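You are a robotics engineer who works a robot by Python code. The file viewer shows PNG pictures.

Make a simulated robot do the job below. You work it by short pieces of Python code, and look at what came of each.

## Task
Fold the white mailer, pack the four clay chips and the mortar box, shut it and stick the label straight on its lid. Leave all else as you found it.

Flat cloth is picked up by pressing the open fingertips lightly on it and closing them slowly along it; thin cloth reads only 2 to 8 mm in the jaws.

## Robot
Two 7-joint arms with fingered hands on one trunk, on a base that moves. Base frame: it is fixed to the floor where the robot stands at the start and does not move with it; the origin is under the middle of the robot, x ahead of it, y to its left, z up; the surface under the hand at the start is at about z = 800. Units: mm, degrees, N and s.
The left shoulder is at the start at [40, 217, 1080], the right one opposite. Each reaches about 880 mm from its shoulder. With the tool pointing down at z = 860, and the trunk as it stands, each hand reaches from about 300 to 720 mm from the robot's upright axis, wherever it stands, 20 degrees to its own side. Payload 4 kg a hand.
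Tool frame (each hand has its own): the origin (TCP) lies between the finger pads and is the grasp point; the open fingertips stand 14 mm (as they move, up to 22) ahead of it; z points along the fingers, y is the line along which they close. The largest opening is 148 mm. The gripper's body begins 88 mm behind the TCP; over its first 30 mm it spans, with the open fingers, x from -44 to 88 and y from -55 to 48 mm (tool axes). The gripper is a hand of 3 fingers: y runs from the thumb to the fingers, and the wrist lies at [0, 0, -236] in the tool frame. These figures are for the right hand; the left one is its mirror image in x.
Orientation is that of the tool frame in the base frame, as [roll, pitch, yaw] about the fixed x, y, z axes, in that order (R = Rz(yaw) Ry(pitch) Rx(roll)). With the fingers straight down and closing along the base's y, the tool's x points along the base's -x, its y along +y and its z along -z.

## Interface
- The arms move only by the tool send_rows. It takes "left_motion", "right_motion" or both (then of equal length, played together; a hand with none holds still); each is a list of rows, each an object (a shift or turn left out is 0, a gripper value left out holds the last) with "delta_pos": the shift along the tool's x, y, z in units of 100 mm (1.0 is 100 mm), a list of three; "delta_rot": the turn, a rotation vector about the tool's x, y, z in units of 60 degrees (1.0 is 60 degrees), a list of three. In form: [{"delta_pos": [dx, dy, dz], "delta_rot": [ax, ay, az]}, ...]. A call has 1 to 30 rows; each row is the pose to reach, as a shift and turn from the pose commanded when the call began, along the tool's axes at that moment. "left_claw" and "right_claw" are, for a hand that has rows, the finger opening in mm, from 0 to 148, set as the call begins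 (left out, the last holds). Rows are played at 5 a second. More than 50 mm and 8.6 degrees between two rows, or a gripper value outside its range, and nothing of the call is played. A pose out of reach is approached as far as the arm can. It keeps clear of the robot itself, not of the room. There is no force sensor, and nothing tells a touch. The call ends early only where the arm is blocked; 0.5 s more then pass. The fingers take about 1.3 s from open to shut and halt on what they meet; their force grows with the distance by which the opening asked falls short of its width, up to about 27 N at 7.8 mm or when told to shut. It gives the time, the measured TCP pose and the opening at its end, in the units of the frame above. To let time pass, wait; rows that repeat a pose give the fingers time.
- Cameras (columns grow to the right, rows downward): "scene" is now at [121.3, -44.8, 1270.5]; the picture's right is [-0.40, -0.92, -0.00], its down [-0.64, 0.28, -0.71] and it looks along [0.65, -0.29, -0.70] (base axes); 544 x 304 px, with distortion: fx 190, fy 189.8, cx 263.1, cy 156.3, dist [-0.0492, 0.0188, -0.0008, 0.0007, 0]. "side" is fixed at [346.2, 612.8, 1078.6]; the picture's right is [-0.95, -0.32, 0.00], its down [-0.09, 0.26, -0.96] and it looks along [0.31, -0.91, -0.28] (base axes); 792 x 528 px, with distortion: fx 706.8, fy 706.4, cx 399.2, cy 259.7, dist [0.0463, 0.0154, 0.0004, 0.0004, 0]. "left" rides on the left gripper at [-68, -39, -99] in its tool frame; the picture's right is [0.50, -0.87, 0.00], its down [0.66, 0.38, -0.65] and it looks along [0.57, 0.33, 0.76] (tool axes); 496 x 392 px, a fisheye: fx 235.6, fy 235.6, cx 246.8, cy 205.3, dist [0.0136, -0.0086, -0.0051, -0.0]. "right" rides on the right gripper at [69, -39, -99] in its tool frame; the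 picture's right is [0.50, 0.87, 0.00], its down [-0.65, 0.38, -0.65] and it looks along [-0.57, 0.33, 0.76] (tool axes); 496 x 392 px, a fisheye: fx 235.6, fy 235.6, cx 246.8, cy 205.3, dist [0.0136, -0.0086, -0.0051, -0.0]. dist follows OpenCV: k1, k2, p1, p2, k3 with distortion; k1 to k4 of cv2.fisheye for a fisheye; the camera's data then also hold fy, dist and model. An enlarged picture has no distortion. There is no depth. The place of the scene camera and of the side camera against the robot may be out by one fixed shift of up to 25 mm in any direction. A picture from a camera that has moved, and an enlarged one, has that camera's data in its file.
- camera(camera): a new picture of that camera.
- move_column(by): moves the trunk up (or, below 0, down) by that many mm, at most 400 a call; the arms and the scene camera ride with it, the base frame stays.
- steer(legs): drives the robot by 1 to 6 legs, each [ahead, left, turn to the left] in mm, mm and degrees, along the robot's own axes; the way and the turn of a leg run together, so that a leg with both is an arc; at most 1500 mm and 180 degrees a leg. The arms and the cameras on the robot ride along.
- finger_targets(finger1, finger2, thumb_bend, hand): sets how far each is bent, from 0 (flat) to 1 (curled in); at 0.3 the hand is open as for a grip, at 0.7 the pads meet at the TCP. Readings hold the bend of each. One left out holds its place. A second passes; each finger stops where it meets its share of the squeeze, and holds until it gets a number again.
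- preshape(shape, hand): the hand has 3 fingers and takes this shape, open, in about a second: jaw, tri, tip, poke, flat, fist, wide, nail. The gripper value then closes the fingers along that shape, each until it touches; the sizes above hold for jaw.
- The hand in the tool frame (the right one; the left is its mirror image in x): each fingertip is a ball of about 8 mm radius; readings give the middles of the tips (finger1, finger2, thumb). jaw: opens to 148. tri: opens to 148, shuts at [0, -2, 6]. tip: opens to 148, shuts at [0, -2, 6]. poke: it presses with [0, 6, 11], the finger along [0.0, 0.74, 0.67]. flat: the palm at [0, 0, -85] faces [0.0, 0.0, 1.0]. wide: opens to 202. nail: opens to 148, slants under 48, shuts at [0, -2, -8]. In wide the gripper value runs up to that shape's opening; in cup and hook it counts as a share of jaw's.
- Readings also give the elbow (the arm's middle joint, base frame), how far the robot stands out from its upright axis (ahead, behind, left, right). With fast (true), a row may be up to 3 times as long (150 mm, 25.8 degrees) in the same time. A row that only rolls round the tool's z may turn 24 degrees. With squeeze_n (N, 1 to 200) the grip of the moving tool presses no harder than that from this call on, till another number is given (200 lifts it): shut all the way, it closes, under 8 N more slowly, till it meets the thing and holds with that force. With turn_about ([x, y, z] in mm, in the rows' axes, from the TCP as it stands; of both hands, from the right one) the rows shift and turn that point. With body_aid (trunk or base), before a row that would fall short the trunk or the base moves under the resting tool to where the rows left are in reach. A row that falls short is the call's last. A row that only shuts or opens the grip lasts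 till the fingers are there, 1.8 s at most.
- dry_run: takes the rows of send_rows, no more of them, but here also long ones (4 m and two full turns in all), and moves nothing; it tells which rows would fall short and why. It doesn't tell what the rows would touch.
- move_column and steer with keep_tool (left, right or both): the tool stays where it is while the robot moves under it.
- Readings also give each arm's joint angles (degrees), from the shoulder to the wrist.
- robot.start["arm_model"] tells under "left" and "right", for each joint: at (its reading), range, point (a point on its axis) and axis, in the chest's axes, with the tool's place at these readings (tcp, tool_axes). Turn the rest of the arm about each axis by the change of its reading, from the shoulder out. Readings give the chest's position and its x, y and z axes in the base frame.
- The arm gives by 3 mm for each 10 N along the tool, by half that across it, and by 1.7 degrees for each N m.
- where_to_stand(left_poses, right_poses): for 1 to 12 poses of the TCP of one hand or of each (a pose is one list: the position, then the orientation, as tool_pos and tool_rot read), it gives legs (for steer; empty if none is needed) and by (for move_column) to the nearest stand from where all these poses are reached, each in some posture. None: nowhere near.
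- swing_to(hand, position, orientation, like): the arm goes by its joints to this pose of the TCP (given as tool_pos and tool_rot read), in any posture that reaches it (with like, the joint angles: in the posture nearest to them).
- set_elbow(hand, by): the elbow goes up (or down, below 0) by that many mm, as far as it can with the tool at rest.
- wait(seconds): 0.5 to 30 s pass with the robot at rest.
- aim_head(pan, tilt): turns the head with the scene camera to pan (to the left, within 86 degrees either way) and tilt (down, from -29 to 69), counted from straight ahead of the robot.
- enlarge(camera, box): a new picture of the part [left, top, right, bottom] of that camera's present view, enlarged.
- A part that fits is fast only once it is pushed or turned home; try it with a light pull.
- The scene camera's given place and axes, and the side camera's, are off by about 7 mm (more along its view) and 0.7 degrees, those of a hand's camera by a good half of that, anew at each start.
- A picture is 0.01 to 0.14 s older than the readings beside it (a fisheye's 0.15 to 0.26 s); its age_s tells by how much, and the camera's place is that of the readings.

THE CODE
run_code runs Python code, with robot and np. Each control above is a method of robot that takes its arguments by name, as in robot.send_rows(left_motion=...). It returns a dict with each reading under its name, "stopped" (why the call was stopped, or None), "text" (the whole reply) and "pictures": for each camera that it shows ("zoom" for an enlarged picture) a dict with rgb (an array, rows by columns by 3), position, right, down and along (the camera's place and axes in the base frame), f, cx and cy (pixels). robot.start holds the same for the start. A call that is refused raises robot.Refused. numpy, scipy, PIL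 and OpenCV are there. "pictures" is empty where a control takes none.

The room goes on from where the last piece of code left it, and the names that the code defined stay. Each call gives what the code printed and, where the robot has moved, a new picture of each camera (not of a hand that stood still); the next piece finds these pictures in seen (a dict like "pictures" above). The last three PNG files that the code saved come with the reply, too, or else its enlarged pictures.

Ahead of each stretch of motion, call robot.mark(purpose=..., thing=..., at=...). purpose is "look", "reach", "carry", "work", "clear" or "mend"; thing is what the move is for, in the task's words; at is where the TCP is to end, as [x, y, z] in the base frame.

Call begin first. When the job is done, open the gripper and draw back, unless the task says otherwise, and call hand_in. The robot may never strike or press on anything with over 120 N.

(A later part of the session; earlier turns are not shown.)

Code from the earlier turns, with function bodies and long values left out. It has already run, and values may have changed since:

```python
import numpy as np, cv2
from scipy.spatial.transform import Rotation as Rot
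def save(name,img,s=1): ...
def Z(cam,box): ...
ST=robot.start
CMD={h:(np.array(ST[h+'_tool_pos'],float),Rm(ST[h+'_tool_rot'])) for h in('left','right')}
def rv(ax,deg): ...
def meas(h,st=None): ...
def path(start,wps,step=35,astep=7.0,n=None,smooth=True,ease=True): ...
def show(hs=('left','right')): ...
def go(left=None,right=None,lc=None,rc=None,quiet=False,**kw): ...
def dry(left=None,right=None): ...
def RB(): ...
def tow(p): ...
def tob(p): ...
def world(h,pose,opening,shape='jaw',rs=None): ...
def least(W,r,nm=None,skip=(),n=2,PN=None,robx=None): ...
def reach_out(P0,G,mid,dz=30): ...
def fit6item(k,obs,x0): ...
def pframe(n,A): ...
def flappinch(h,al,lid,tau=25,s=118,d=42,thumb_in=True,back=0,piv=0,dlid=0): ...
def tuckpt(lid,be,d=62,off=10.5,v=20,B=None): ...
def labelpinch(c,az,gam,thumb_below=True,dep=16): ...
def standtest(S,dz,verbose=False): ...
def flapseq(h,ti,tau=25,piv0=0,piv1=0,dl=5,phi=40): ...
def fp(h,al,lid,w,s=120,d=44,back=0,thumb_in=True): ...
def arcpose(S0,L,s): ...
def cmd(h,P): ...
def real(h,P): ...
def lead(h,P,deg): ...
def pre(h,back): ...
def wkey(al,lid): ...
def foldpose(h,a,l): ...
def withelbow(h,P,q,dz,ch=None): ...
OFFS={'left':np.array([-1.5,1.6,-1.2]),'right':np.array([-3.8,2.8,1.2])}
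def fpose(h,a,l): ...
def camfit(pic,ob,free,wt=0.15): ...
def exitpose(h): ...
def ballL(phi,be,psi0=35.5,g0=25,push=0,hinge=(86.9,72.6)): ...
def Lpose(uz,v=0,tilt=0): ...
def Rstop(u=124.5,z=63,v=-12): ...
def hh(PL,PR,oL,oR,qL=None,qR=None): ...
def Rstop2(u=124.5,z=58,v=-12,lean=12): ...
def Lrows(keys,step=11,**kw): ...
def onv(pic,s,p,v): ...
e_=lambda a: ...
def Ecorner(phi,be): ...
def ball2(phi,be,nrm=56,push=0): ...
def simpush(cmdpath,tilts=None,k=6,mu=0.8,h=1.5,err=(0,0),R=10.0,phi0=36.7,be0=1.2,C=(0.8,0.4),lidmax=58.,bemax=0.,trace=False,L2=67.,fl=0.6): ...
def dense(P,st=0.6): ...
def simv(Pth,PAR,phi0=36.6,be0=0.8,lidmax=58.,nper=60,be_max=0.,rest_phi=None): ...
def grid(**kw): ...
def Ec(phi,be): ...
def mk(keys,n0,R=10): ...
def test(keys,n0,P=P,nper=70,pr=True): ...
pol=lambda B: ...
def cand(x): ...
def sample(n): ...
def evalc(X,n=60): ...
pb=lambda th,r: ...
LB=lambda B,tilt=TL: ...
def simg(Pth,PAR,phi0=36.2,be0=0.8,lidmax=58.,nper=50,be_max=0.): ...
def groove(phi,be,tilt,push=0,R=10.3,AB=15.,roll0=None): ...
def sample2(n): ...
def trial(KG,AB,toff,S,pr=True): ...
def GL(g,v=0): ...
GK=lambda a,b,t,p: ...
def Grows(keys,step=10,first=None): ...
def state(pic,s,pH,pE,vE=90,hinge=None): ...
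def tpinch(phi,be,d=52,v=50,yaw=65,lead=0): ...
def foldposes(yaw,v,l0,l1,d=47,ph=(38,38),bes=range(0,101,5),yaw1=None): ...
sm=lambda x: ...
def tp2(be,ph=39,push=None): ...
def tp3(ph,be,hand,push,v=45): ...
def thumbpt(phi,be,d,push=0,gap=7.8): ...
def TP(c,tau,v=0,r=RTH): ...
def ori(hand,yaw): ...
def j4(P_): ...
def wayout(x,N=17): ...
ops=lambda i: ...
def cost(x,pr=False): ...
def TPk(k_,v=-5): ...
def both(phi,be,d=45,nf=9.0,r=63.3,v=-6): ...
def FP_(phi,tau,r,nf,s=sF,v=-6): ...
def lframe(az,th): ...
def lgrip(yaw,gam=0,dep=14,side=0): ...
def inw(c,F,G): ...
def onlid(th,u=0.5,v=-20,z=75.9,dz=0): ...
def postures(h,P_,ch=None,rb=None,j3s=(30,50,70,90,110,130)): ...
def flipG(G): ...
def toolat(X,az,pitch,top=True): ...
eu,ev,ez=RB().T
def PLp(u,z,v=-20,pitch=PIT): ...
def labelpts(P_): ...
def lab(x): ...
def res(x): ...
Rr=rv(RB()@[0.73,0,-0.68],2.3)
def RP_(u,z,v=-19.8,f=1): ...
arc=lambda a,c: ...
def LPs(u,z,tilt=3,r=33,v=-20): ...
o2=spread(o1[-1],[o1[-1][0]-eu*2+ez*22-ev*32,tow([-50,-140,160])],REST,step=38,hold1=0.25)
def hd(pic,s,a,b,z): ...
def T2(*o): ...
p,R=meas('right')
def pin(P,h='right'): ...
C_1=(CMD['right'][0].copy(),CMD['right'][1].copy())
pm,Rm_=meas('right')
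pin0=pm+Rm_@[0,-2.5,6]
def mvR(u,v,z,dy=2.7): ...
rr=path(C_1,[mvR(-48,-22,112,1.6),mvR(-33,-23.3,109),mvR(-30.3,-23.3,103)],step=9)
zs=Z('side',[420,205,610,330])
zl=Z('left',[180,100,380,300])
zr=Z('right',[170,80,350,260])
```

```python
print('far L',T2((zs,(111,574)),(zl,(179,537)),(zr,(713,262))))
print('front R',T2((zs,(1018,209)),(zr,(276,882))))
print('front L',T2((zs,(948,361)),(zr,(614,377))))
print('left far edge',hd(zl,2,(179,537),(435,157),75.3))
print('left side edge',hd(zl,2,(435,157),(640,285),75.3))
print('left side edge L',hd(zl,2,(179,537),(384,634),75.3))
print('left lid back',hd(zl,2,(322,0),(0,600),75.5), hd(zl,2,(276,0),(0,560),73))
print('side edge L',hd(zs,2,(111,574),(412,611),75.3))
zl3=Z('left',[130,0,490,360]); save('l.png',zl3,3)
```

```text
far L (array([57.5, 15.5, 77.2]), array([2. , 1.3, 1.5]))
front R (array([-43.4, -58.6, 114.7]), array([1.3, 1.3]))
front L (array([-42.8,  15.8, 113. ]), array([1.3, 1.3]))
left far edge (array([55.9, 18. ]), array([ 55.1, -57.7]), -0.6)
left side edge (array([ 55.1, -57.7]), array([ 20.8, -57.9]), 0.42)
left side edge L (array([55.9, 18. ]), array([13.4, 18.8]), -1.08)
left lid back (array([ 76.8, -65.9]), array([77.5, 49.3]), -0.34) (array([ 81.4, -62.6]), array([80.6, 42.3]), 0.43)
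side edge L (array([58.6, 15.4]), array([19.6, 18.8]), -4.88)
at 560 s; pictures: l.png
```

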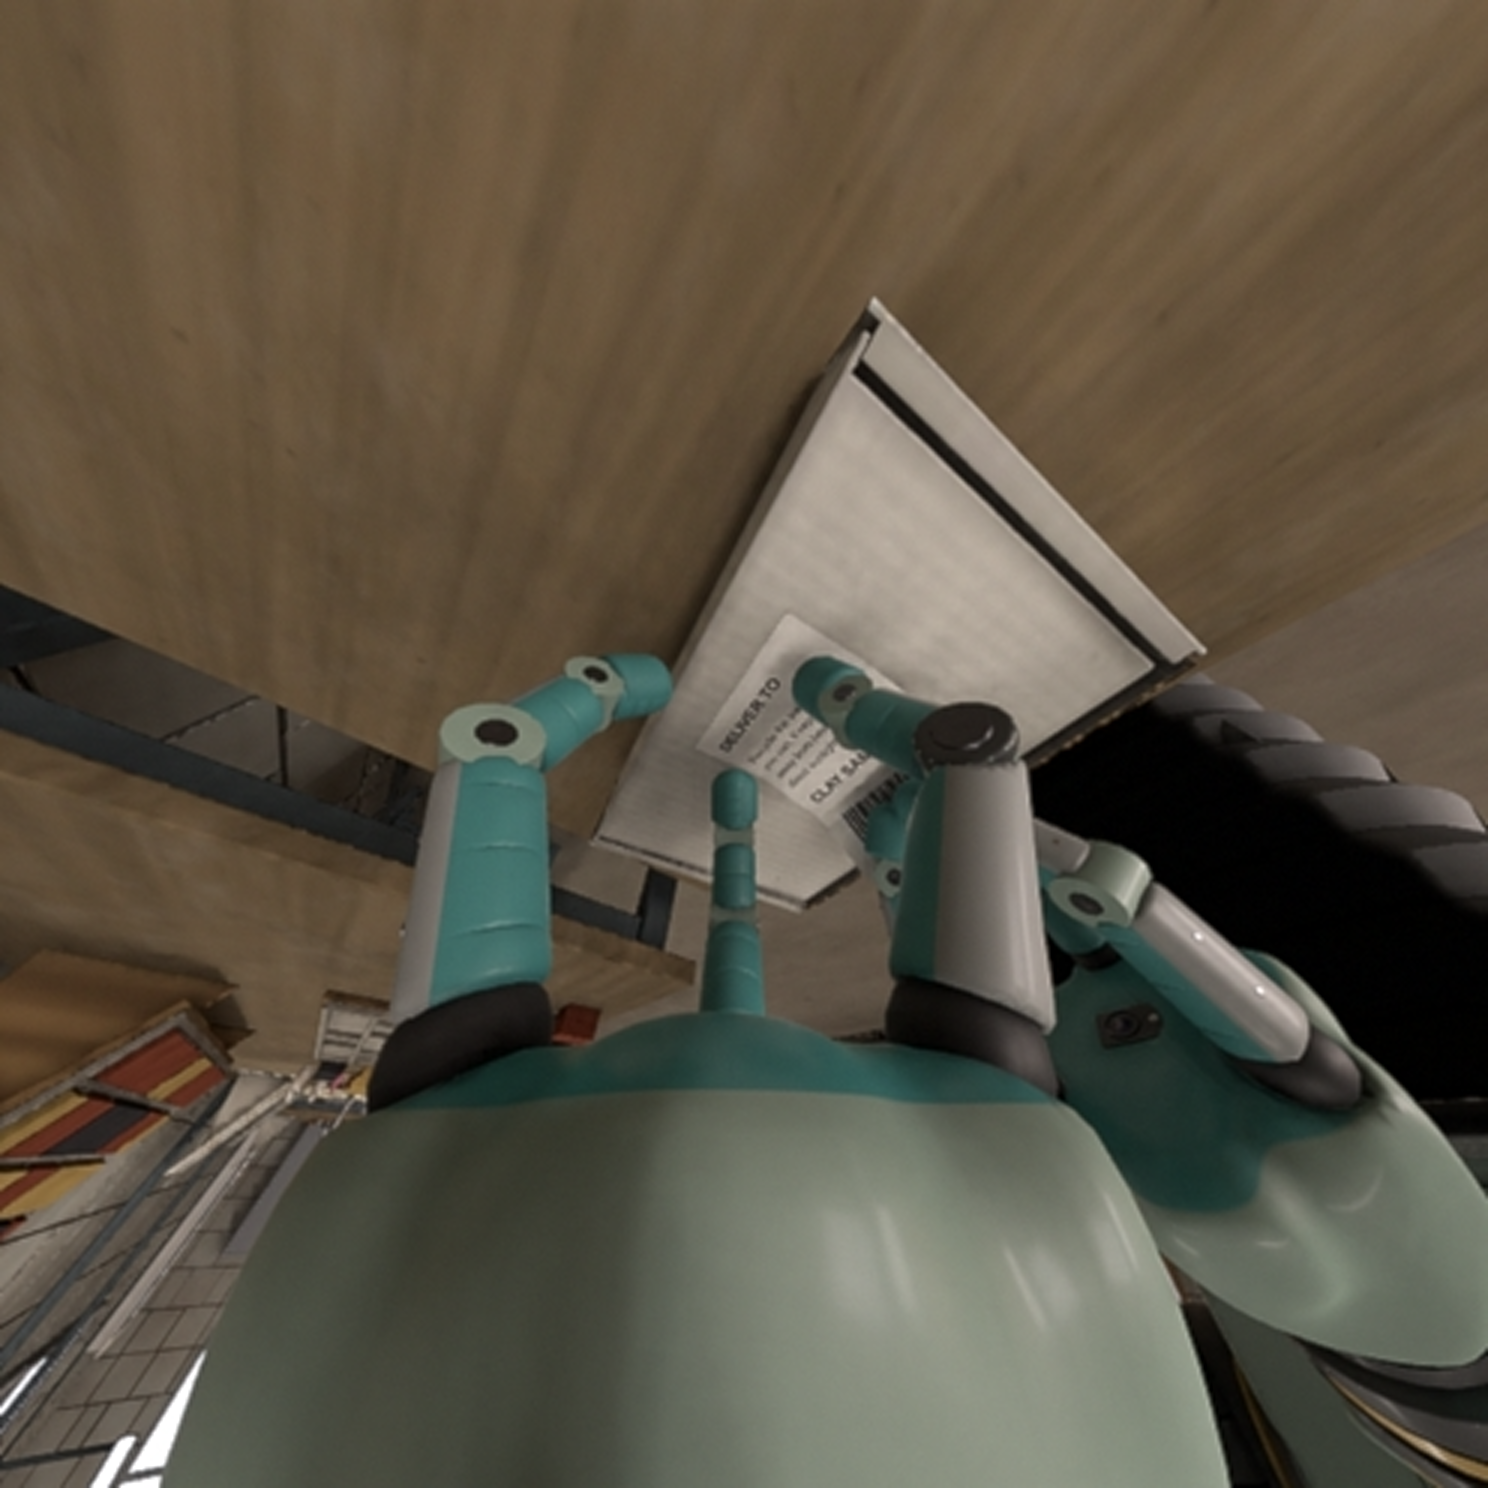

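```python
W,r_,nm=world('right',real('right',CMD['right']),27)
B_=tob(W);m=(B_[:,0]>-95)&(B_[:,0]<85);print('lowest over box',np.round((B_[m,2]-r_[m]).min(),1), np.round(B_[m][(B_[m,2]-r_[m]).argmin()],1))
pl=[cmd('left',LPs(u,z,v=-20.8)) for u,z in [(38,94),(38,88),(38.5,84),(39,81),(39,79.5),(39,79.5)]]
robot.mark(purpose='work',thing='the label',at=[float(x) for x in LPs(38,85.6)[0]])
go(left=pl)
robot.mark(purpose='clear',thing='the label',at=[float(x) for x in meas('right')[0]])
go(right=[CMD['right']],rc=27)
show()
zs=Z('side',[420,205,610,330]); zl=Z('left',[180,100,380,300]); zr=Z('right',[170,80,350,260])
save('s.png',zs,2); save('l.png',zl,2); save('r.png',zr,2)
```

```text
lowest over box 80.4 [-52.  -23.2  89.4]
t 561.3
left pos [ 542.4 -114.4  890.7] err [-2.5  1.2  4.4] aerr 0.5 open 51.3 q [96.0, 7.4, -96.3, 77.5, -117.5, 102.2, -82.6] 
   tips(box) [[88.2, -21.5, 87.2], [37.9, 7.5, 85.4], [39.2, -49.7, 85.1]]
t 562.9
right pos [ 454.5 -121.   909. ] err [-3.1  0.5  3.1] aerr 0.3 open 31.3 q [117.9, 0.6, -127.1, 135.9, -162.0, 97.2, -62.8] 
   tips(box) [[-22.5, -5.1, 113.5], [-21.8, -42.4, 113.3], [-47.1, -24.5, 85.6]]
left pos [ 542.3 -114.3  891.2] err [-2.6  1.3  4.9] aerr 0.6 open 49.7 q [96.1, 7.3, -96.4, 77.3, -117.4, 102.5, -82.8] 
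   tips(box) [[88.1, -21.5, 87.6], [38.9, 7.2, 85.5], [39.0, -49.6, 85.6]]
right pos [ 454.5 -121.   909. ] err [-3.1  0.5  3.1] aerr 0.3 open 31.3 q [117.9, 0.6, -127.1, 135.9, -162.0, 97.2, -62.8] 
   tips(box) [[-22.5, -5.1, 113.5], [-21.8, -42.4, 113.3], [-47.1, -24.5, 85.6]]
at 563 s; pictures: scene, right, left, side, s.png, l.png, r.png
```

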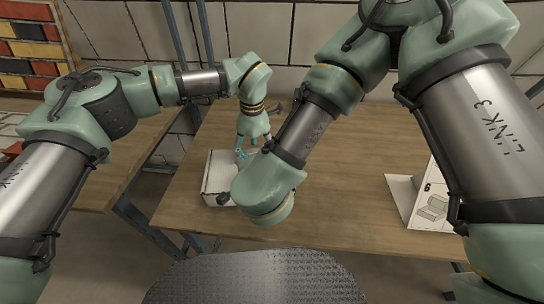

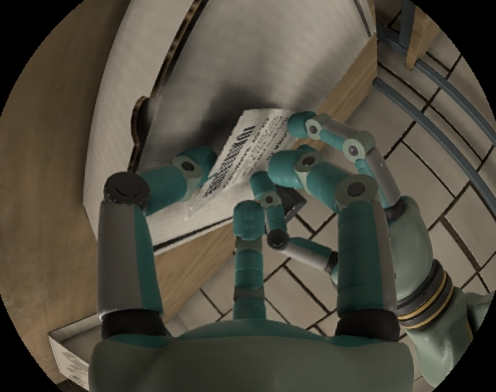

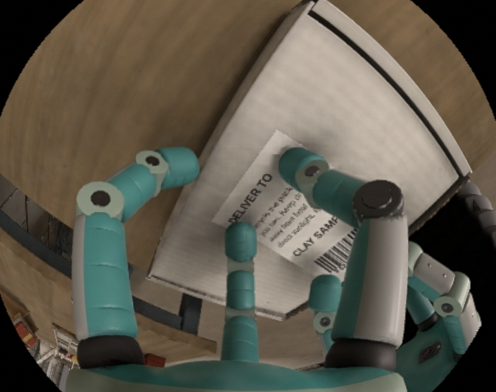

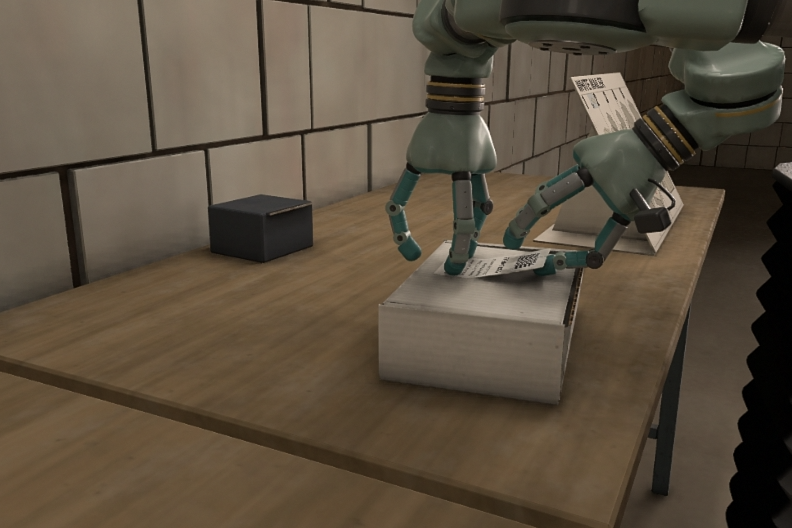

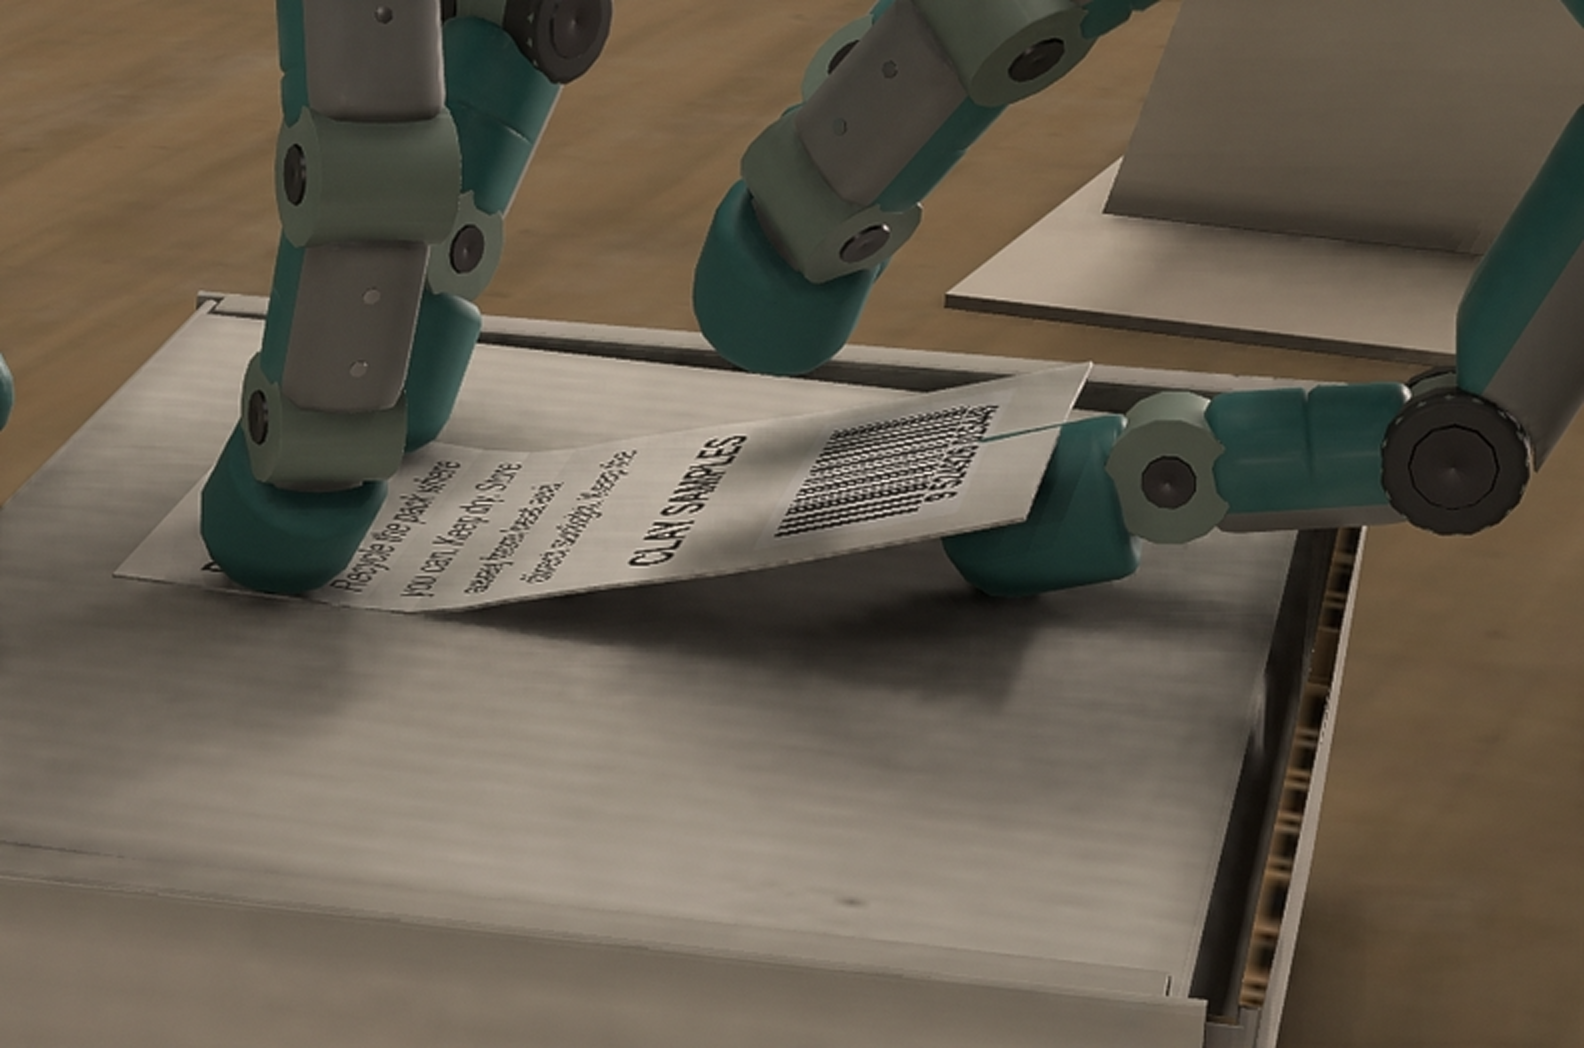

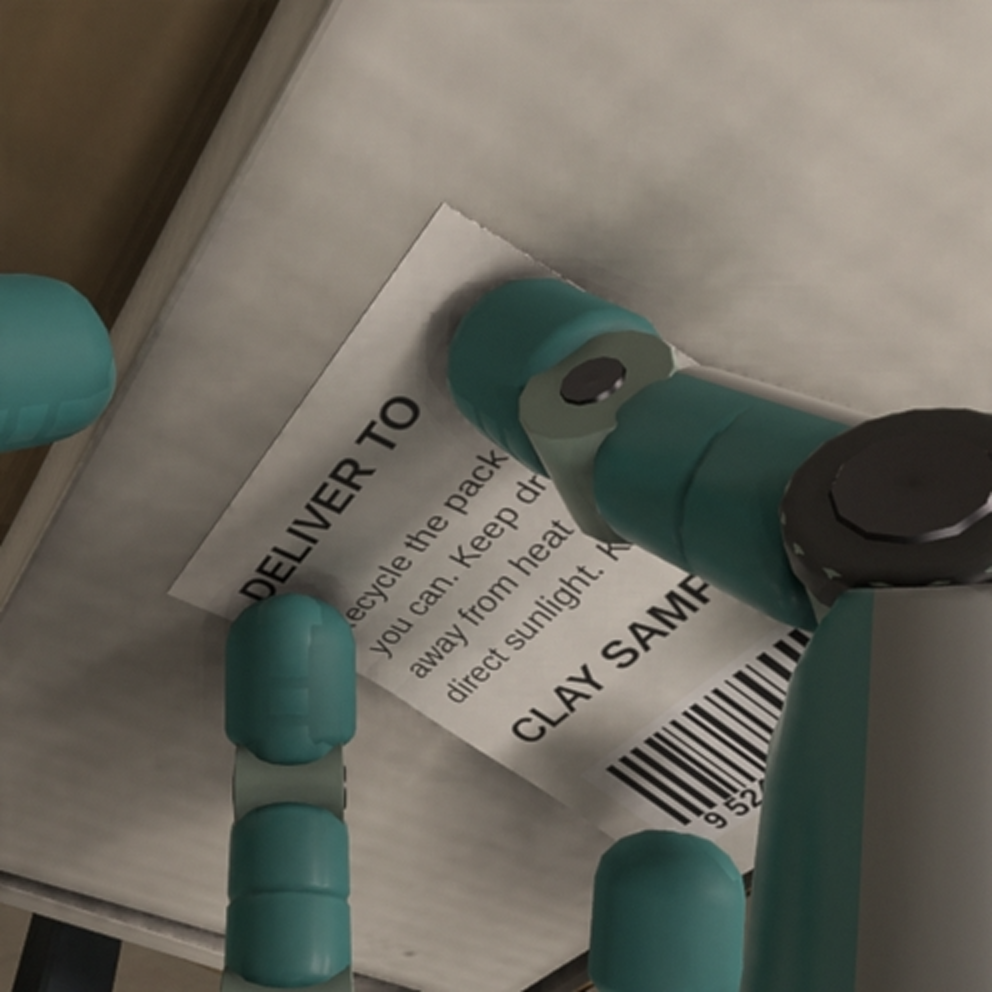

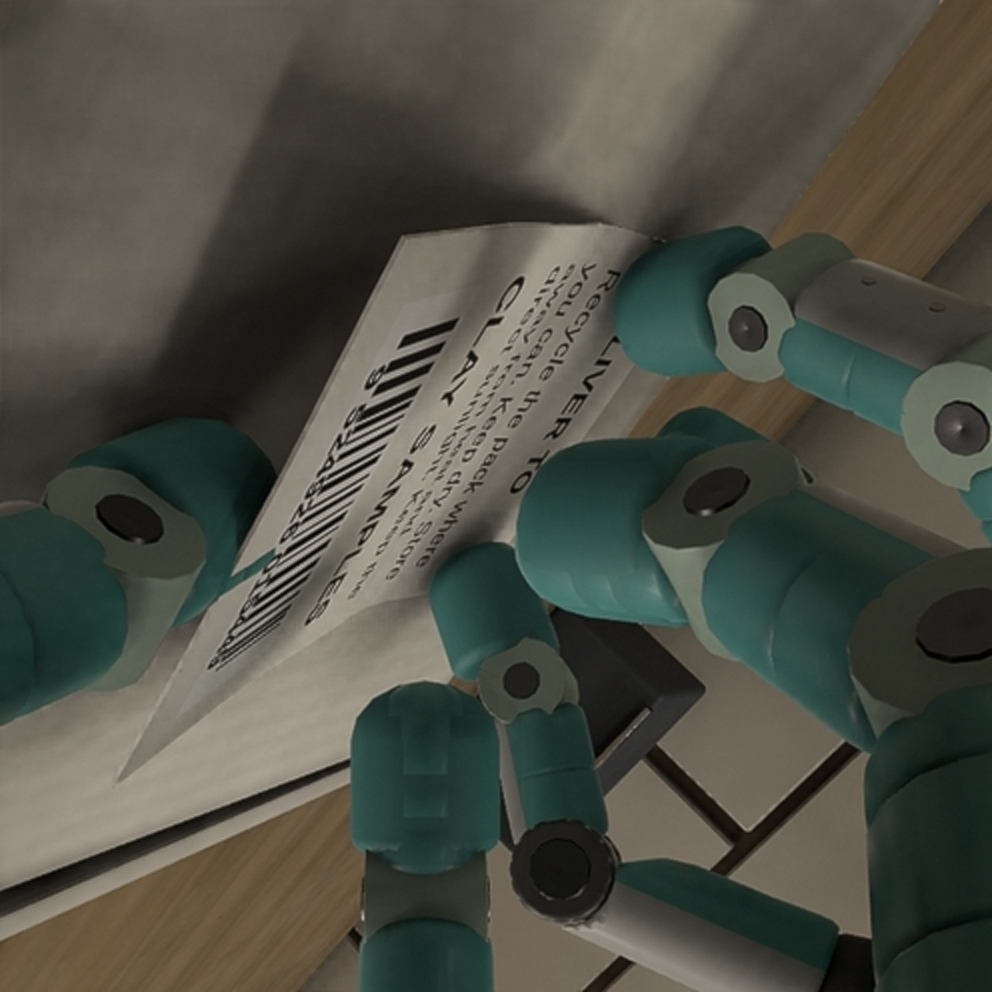

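```python
C_2=(CMD['right'][0].copy(),CMD['right'][1].copy())
rr=[(C_2[0]+eu*a+ez*b,C_2[1]) for a,b in [(-2,1),(-5,2),(-9,3),(-12,3.5)]]
robot.mark(purpose='clear',thing='the label',at=[float(x) for x in real('right',rr[-1])[0]])
go(right=rr);show(['left'])
zs=Z('side',[420,205,610,330]); zl=Z('left',[180,100,380,300]); zr=Z('right',[170,80,350,260])
save('s.png',zs,2); save('l.png',zl,1); save('r.png',zr,1)
```

```text
t 564.9
right pos [ 441.9 -118.5  911.3] err [-3.7  3.4  1.9] aerr 0.3 open 28.0 q [118.5, -0.4, -126.3, 137.6, -161.6, 98.7, -61.7] 
   tips(box) [[-35.1, -2.2, 115.8], [-34.3, -39.5, 115.5], [-56.4, -21.8, 91.8]]
left pos [ 542.2 -114.3  890.9] err [-2.7  1.3  4.6] aerr 0.5 open 51.7 q [96.1, 7.3, -96.5, 77.2, -117.4, 102.4, -82.8] 
   tips(box) [[88.0, -21.5, 87.3], [38.8, 7.3, 85.2], [38.2, -49.8, 84.5]]
at 565 s; pictures: scene, right, side, s.png, l.png, r.png
```

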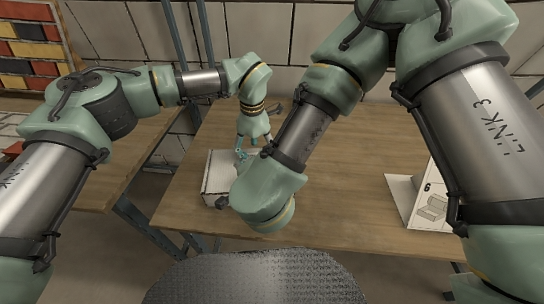

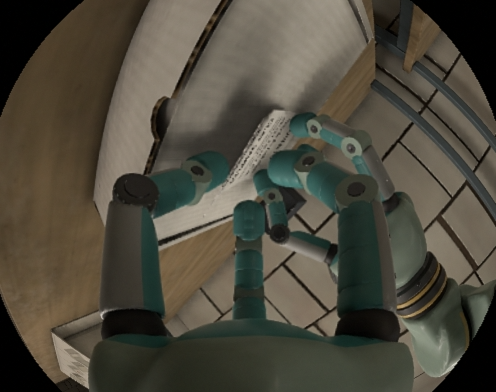

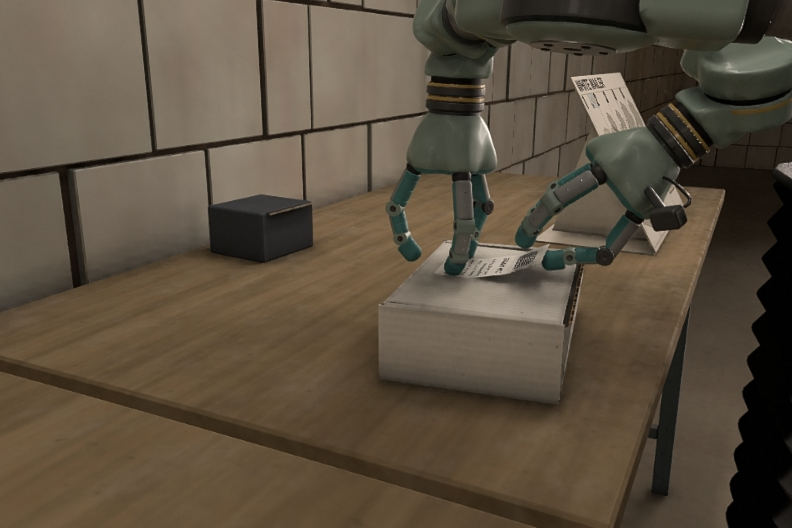

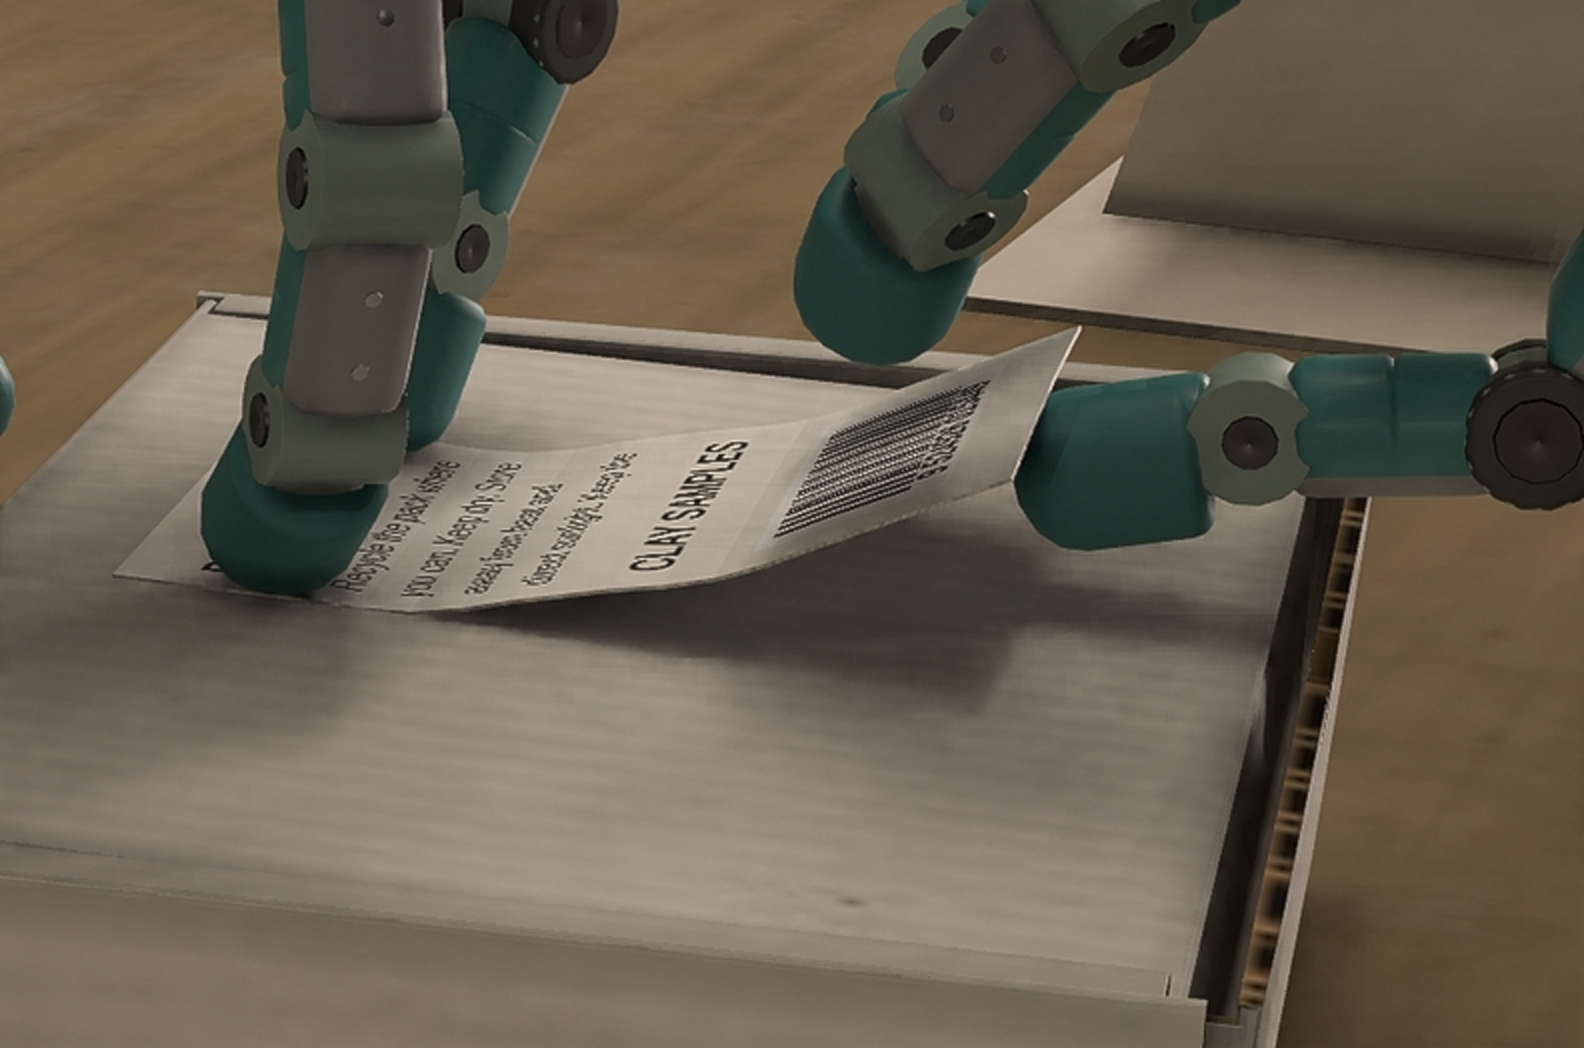

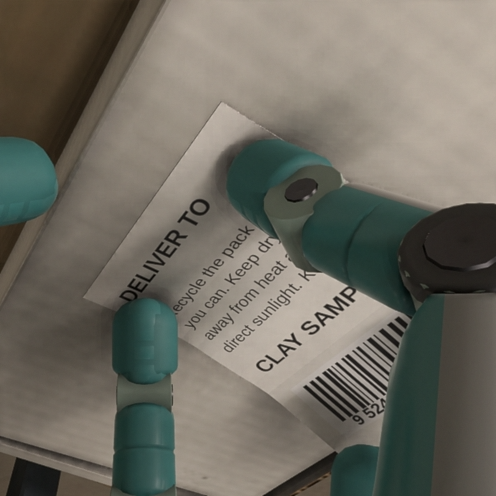

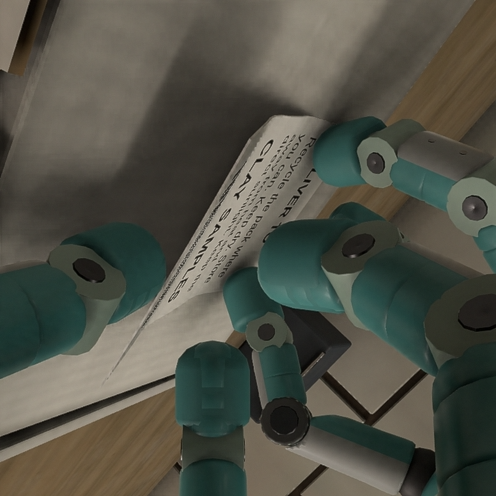

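```python
C_3=(CMD['right'][0].copy(),CMD['right'][1].copy())
wa=(C_3[0]+eu*-14+ez*3,C_3[1]); wb=(C_3[0]+eu*-27+ez*11+ev*-3,C_3[1])
outR=path(C_3,[wa,wb,o2[1],o2[3],o2[5],o2[-1]],step=30)
print(len(outR));print([pin(P) for P in outR])
for i,P in enumerate(outR):
    o_=28 if i<5 else 90
    W,r_,nm=world('right',real('right',P),o_);print(i,least(W,r_,nm),'|',hh(real('left',CMD['left']),real('right',P),50,o_))
dry(right=outR)
```

```text
11
[[-59.9, -23.3, 110.7], [-71.4, -27.8, 120.2], [-73.3, -36.5, 128.9], [-74.5, -51.1, 137.2], [-69.8, -79.0, 144.4], [-61.0, -114.3, 151.1], [-53.9, -144.9, 158.0], [-47.4, -171.6, 164.1], [-41.9, -193.7, 169.6], [-37.4, -211.6, 174.2], [-33.4, -227.0, 178.4]]
0 F:f2_2=12 lid:f2_2=16 | f2_1-f1_2 62
1 F:tip2=22 lid:tip2=28 | palm-f0_2 71
2 F:tip2=32 lid:tip2=38 | palm-f0_2 66
3 F:tip2=43 lid:tip2=48 | palm-f0_2 62
4 F:tip2=51 lid:tip2=56 | palm-f0_1 58
5 F:tip2=52 oR:tip2=53 | palm-f0_2 42
6 oR:tip2=65 F:tip2=66 | f2_0-tip0 50
7 iR:tip0=86 oR:tip2=86 | f2_0-tip0 62
8 oR:tip0=91 sR:tip0=91 | f2_0-tip0 78
9 oR:tip0=100 sR:tip0=100 | f2_0-f0_2 92
10 oR:tip0=109 sR:tip0=109 | cam-f0_1 101
every row is in reach
right fingertips at the last pose, as now bent (base frame): [[472.0, -303.0, 977.0], [476.0, -340.0, 977.0], [442.0, -325.0, 976.0]]
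at 565 s; pictures: scene, side
```

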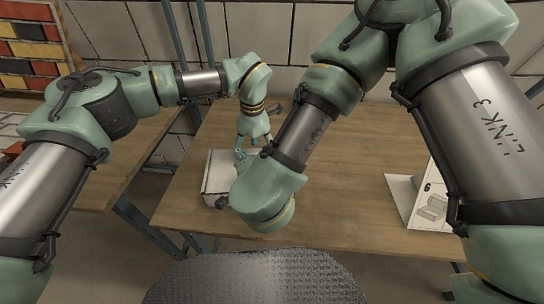

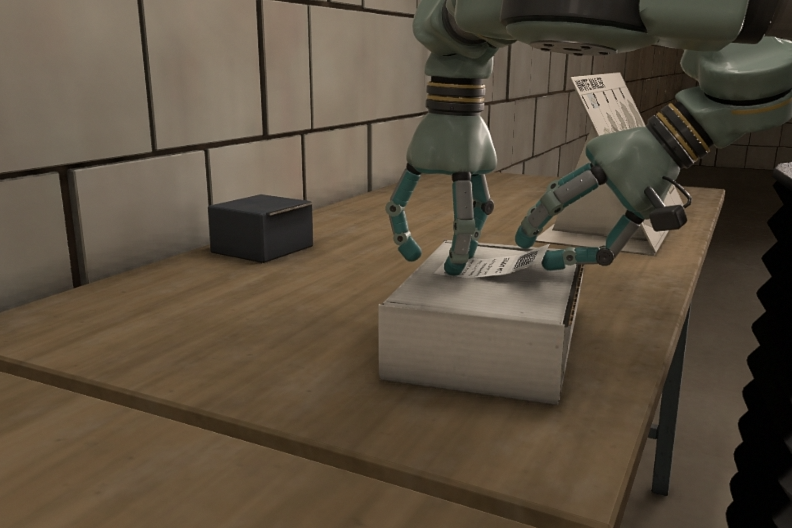

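```python
robot.mark(purpose='clear',thing='the label',at=[float(x) for x in real('right',outR[-1])[0]])
go(right=[(C_3[0]+eu*-6+ez*1,C_3[1])]+outR[:4],quiet=True)
go(right=outR[4:],rc=90);show(['left'])
zs=Z('side',[420,205,610,330]); zl=Z('left',[180,100,400,320]); zc=Z('scene',[195,135,300,215])
save('s.png',zs,2); save('l.png',zl,1); save('c.png',zc,2)
```

```text
t 569.2
right pos [ 464.4 -322.6  981.9] err [-2.7  2.2  0.7] aerr 0.3 open 89.1 q [128.6, 42.2, -122.8, 113.3, -94.8, 86.8, -148.4] 
   tips(box) [[-6.7, -178.6, 178.3], [0.4, -268.8, 178.7], [-82.7, -230.7, 172.7]]
left pos [ 542.8 -115.3  889.4] err [-2.1  0.3  3.1] aerr 0.6 open 48.5 q [95.9, 7.6, -96.1, 77.7, -117.4, 102.0, -82.6] 
   tips(box) [[87.9, -21.6, 86.9], [40.8, 2.7, 85.1], [41.2, -47.5, 84.9]]
at 569 s; pictures: scene, right, side, s.png, l.png, c.png
```

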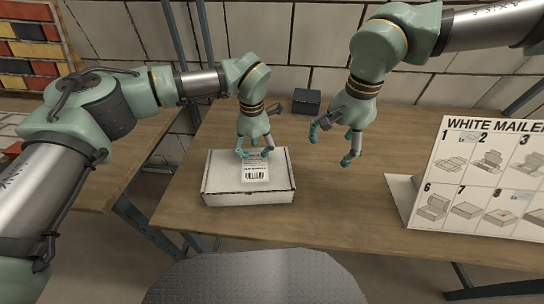

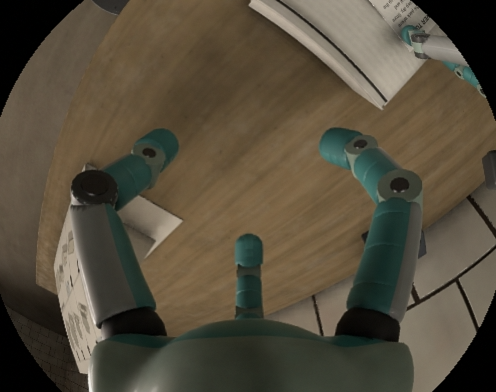

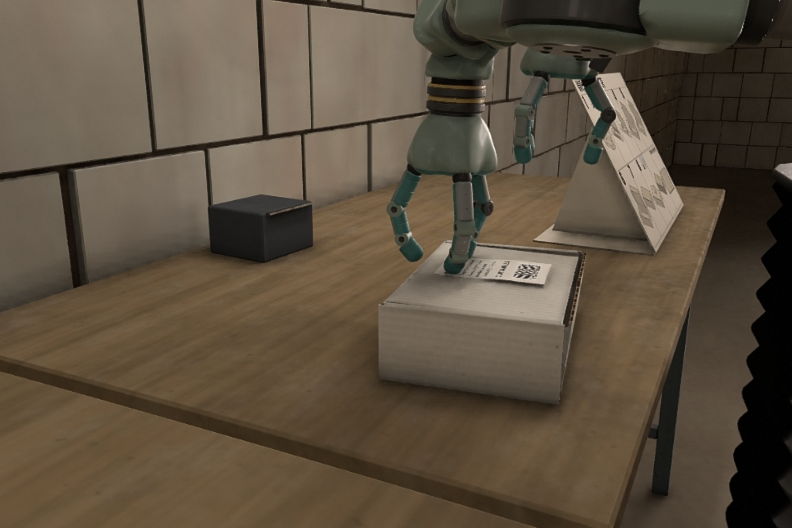

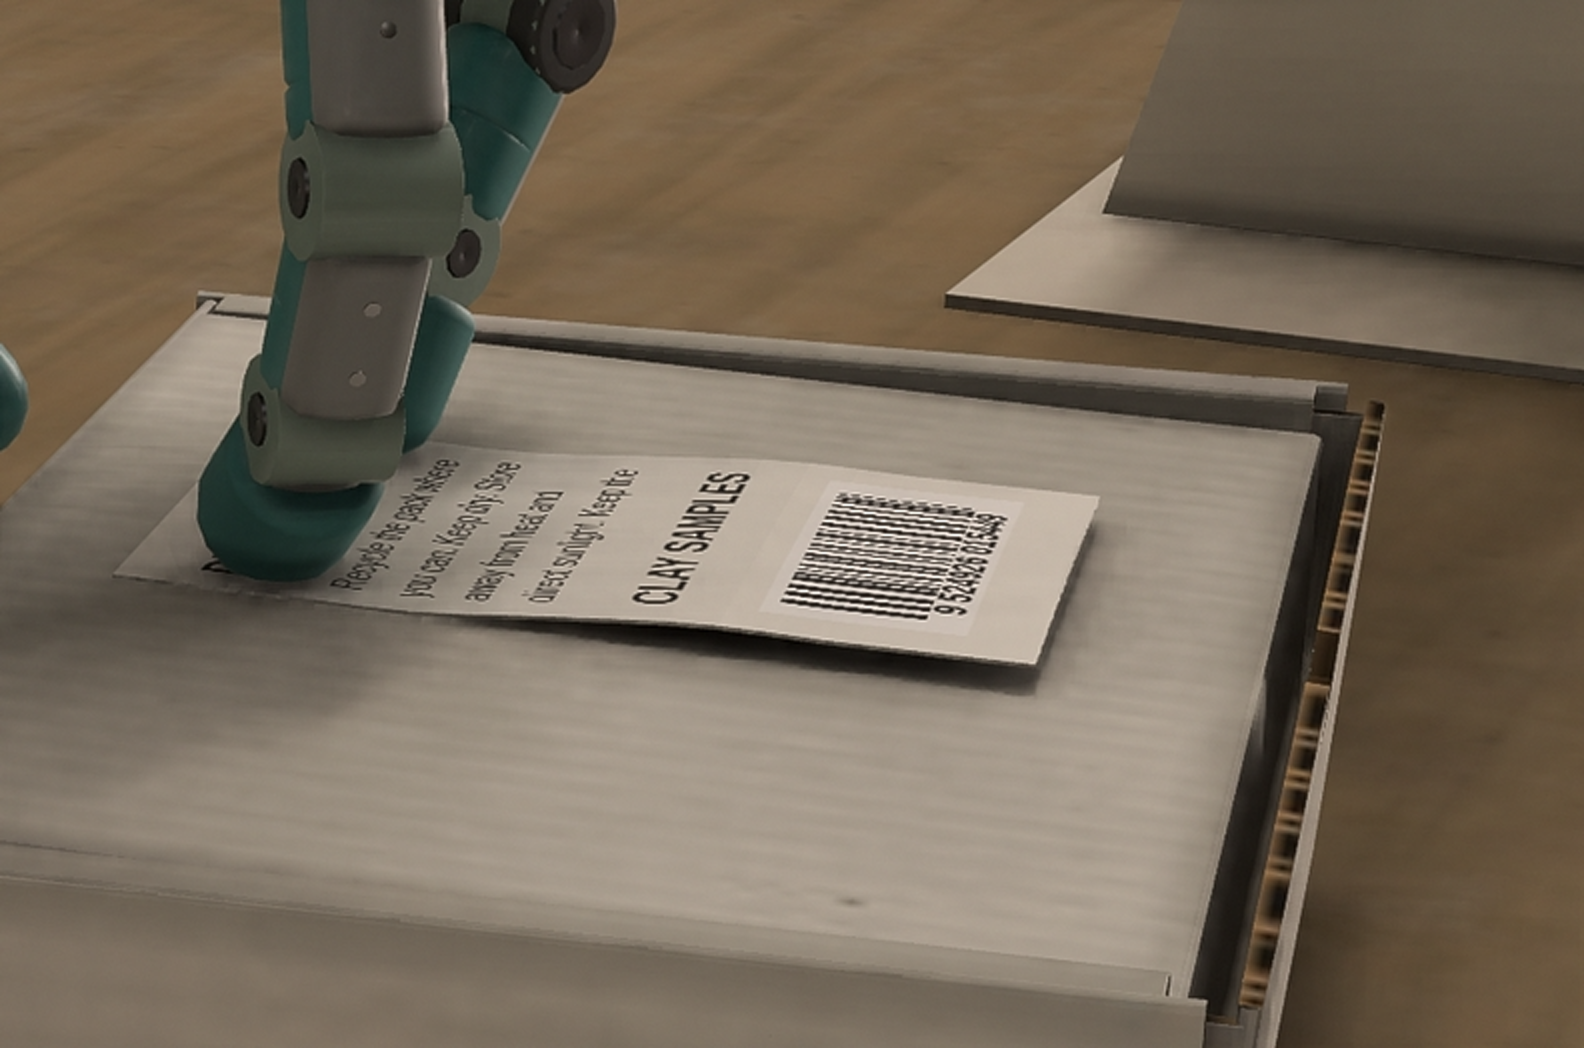

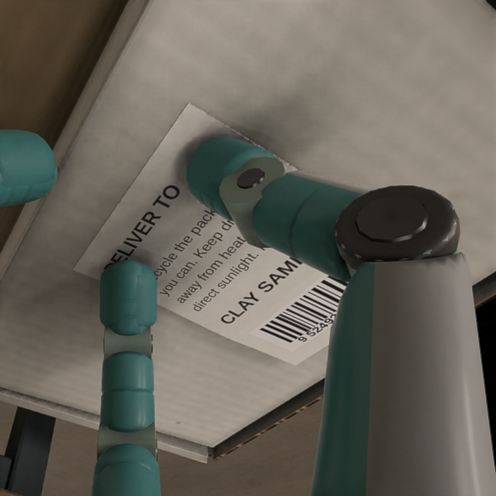

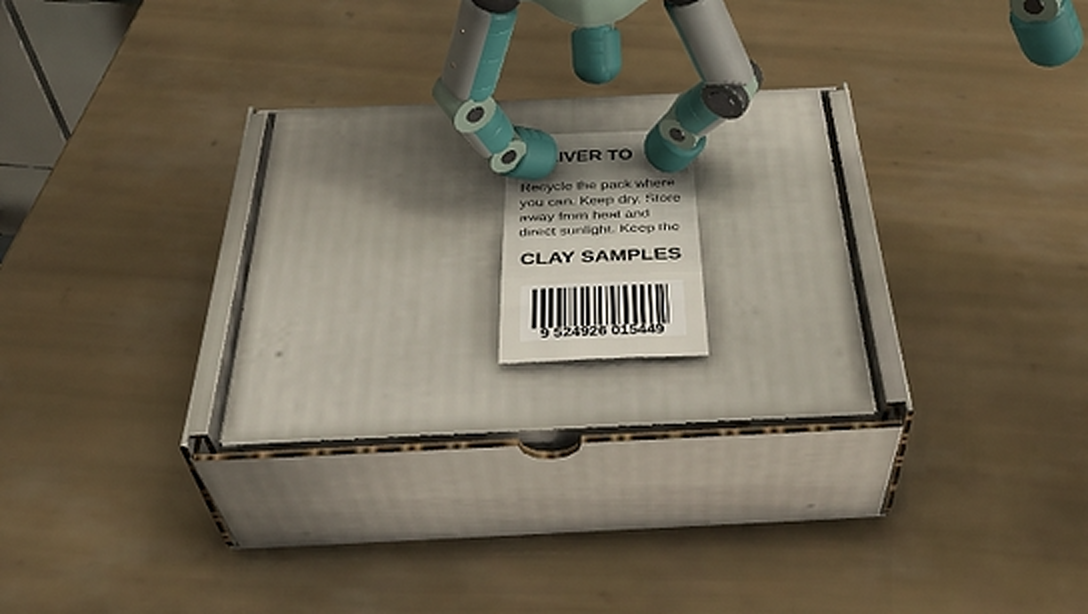

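```python
def LC(u,z,t=1.4): return cmd('left',LPs(u,z,tilt=t,v=-20.8))
pl=[LC(39,86,3),LC(37,93,2.6),LC(20,98,2),LC(3,94),LC(1,88),LC(1,83),LC(1,79),LC(1,79),LC(1,79),LC(1,85),LC(-1,92),LC(-18,97),LC(-35,93),LC(-37,87),LC(-37,82),LC(-37,77.7),LC(-37,77.7),LC(-37,77.7)]
dry(left=pl)
for P in [pl[6],pl[-1]]:
    W,r_,nm=world('left',real('left',P),50);print(least(W,r_,nm,n=4),hh(real('left',P),real('right',CMD['right']),50,90))
robot.mark(purpose='work',thing='the label',at=[float(x) for x in LPs(-37,83.2,tilt=1.4)[0]])
go(left=pl)
zs=Z('side',[420,205,610,330]); zl=Z('left',[130,80,380,330]); zc=Z('scene',[195,135,300,215])
save('s.png',zs,2); save('l.png',zl,2); save('c.png',zc,2)
```

```text
every row is in reach
left fingertips at the last pose, as now bent (base frame): [[500.0, -115.0, 878.0], [452.0, -92.0, 878.0], [454.0, -142.0, 877.0]]
lid:tip2=-2 black:tip1=9 B:f0_2=19 mortar:tip2=23 cam-f0_1 74
lid:tip2=-2 black:tip1=13 mortar:tip0=23 brown:tip1=29 cam-f0_1 54
t 572.9
left pos [ 467.7 -119.6  889.6] err [-1.4 -1.7  5.6] aerr 0.4 open 50.6 q [95.4, 11.0, -94.0, 96.1, -119.7, 104.5, -68.7] 
   tips(box) [[13.3, -23.9, 85.6], [-35.6, 5.3, 83.4], [-36.3, -51.4, 84.2]]
at 573 s; pictures: scene, left, side, s.png, l.png, c.png
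```

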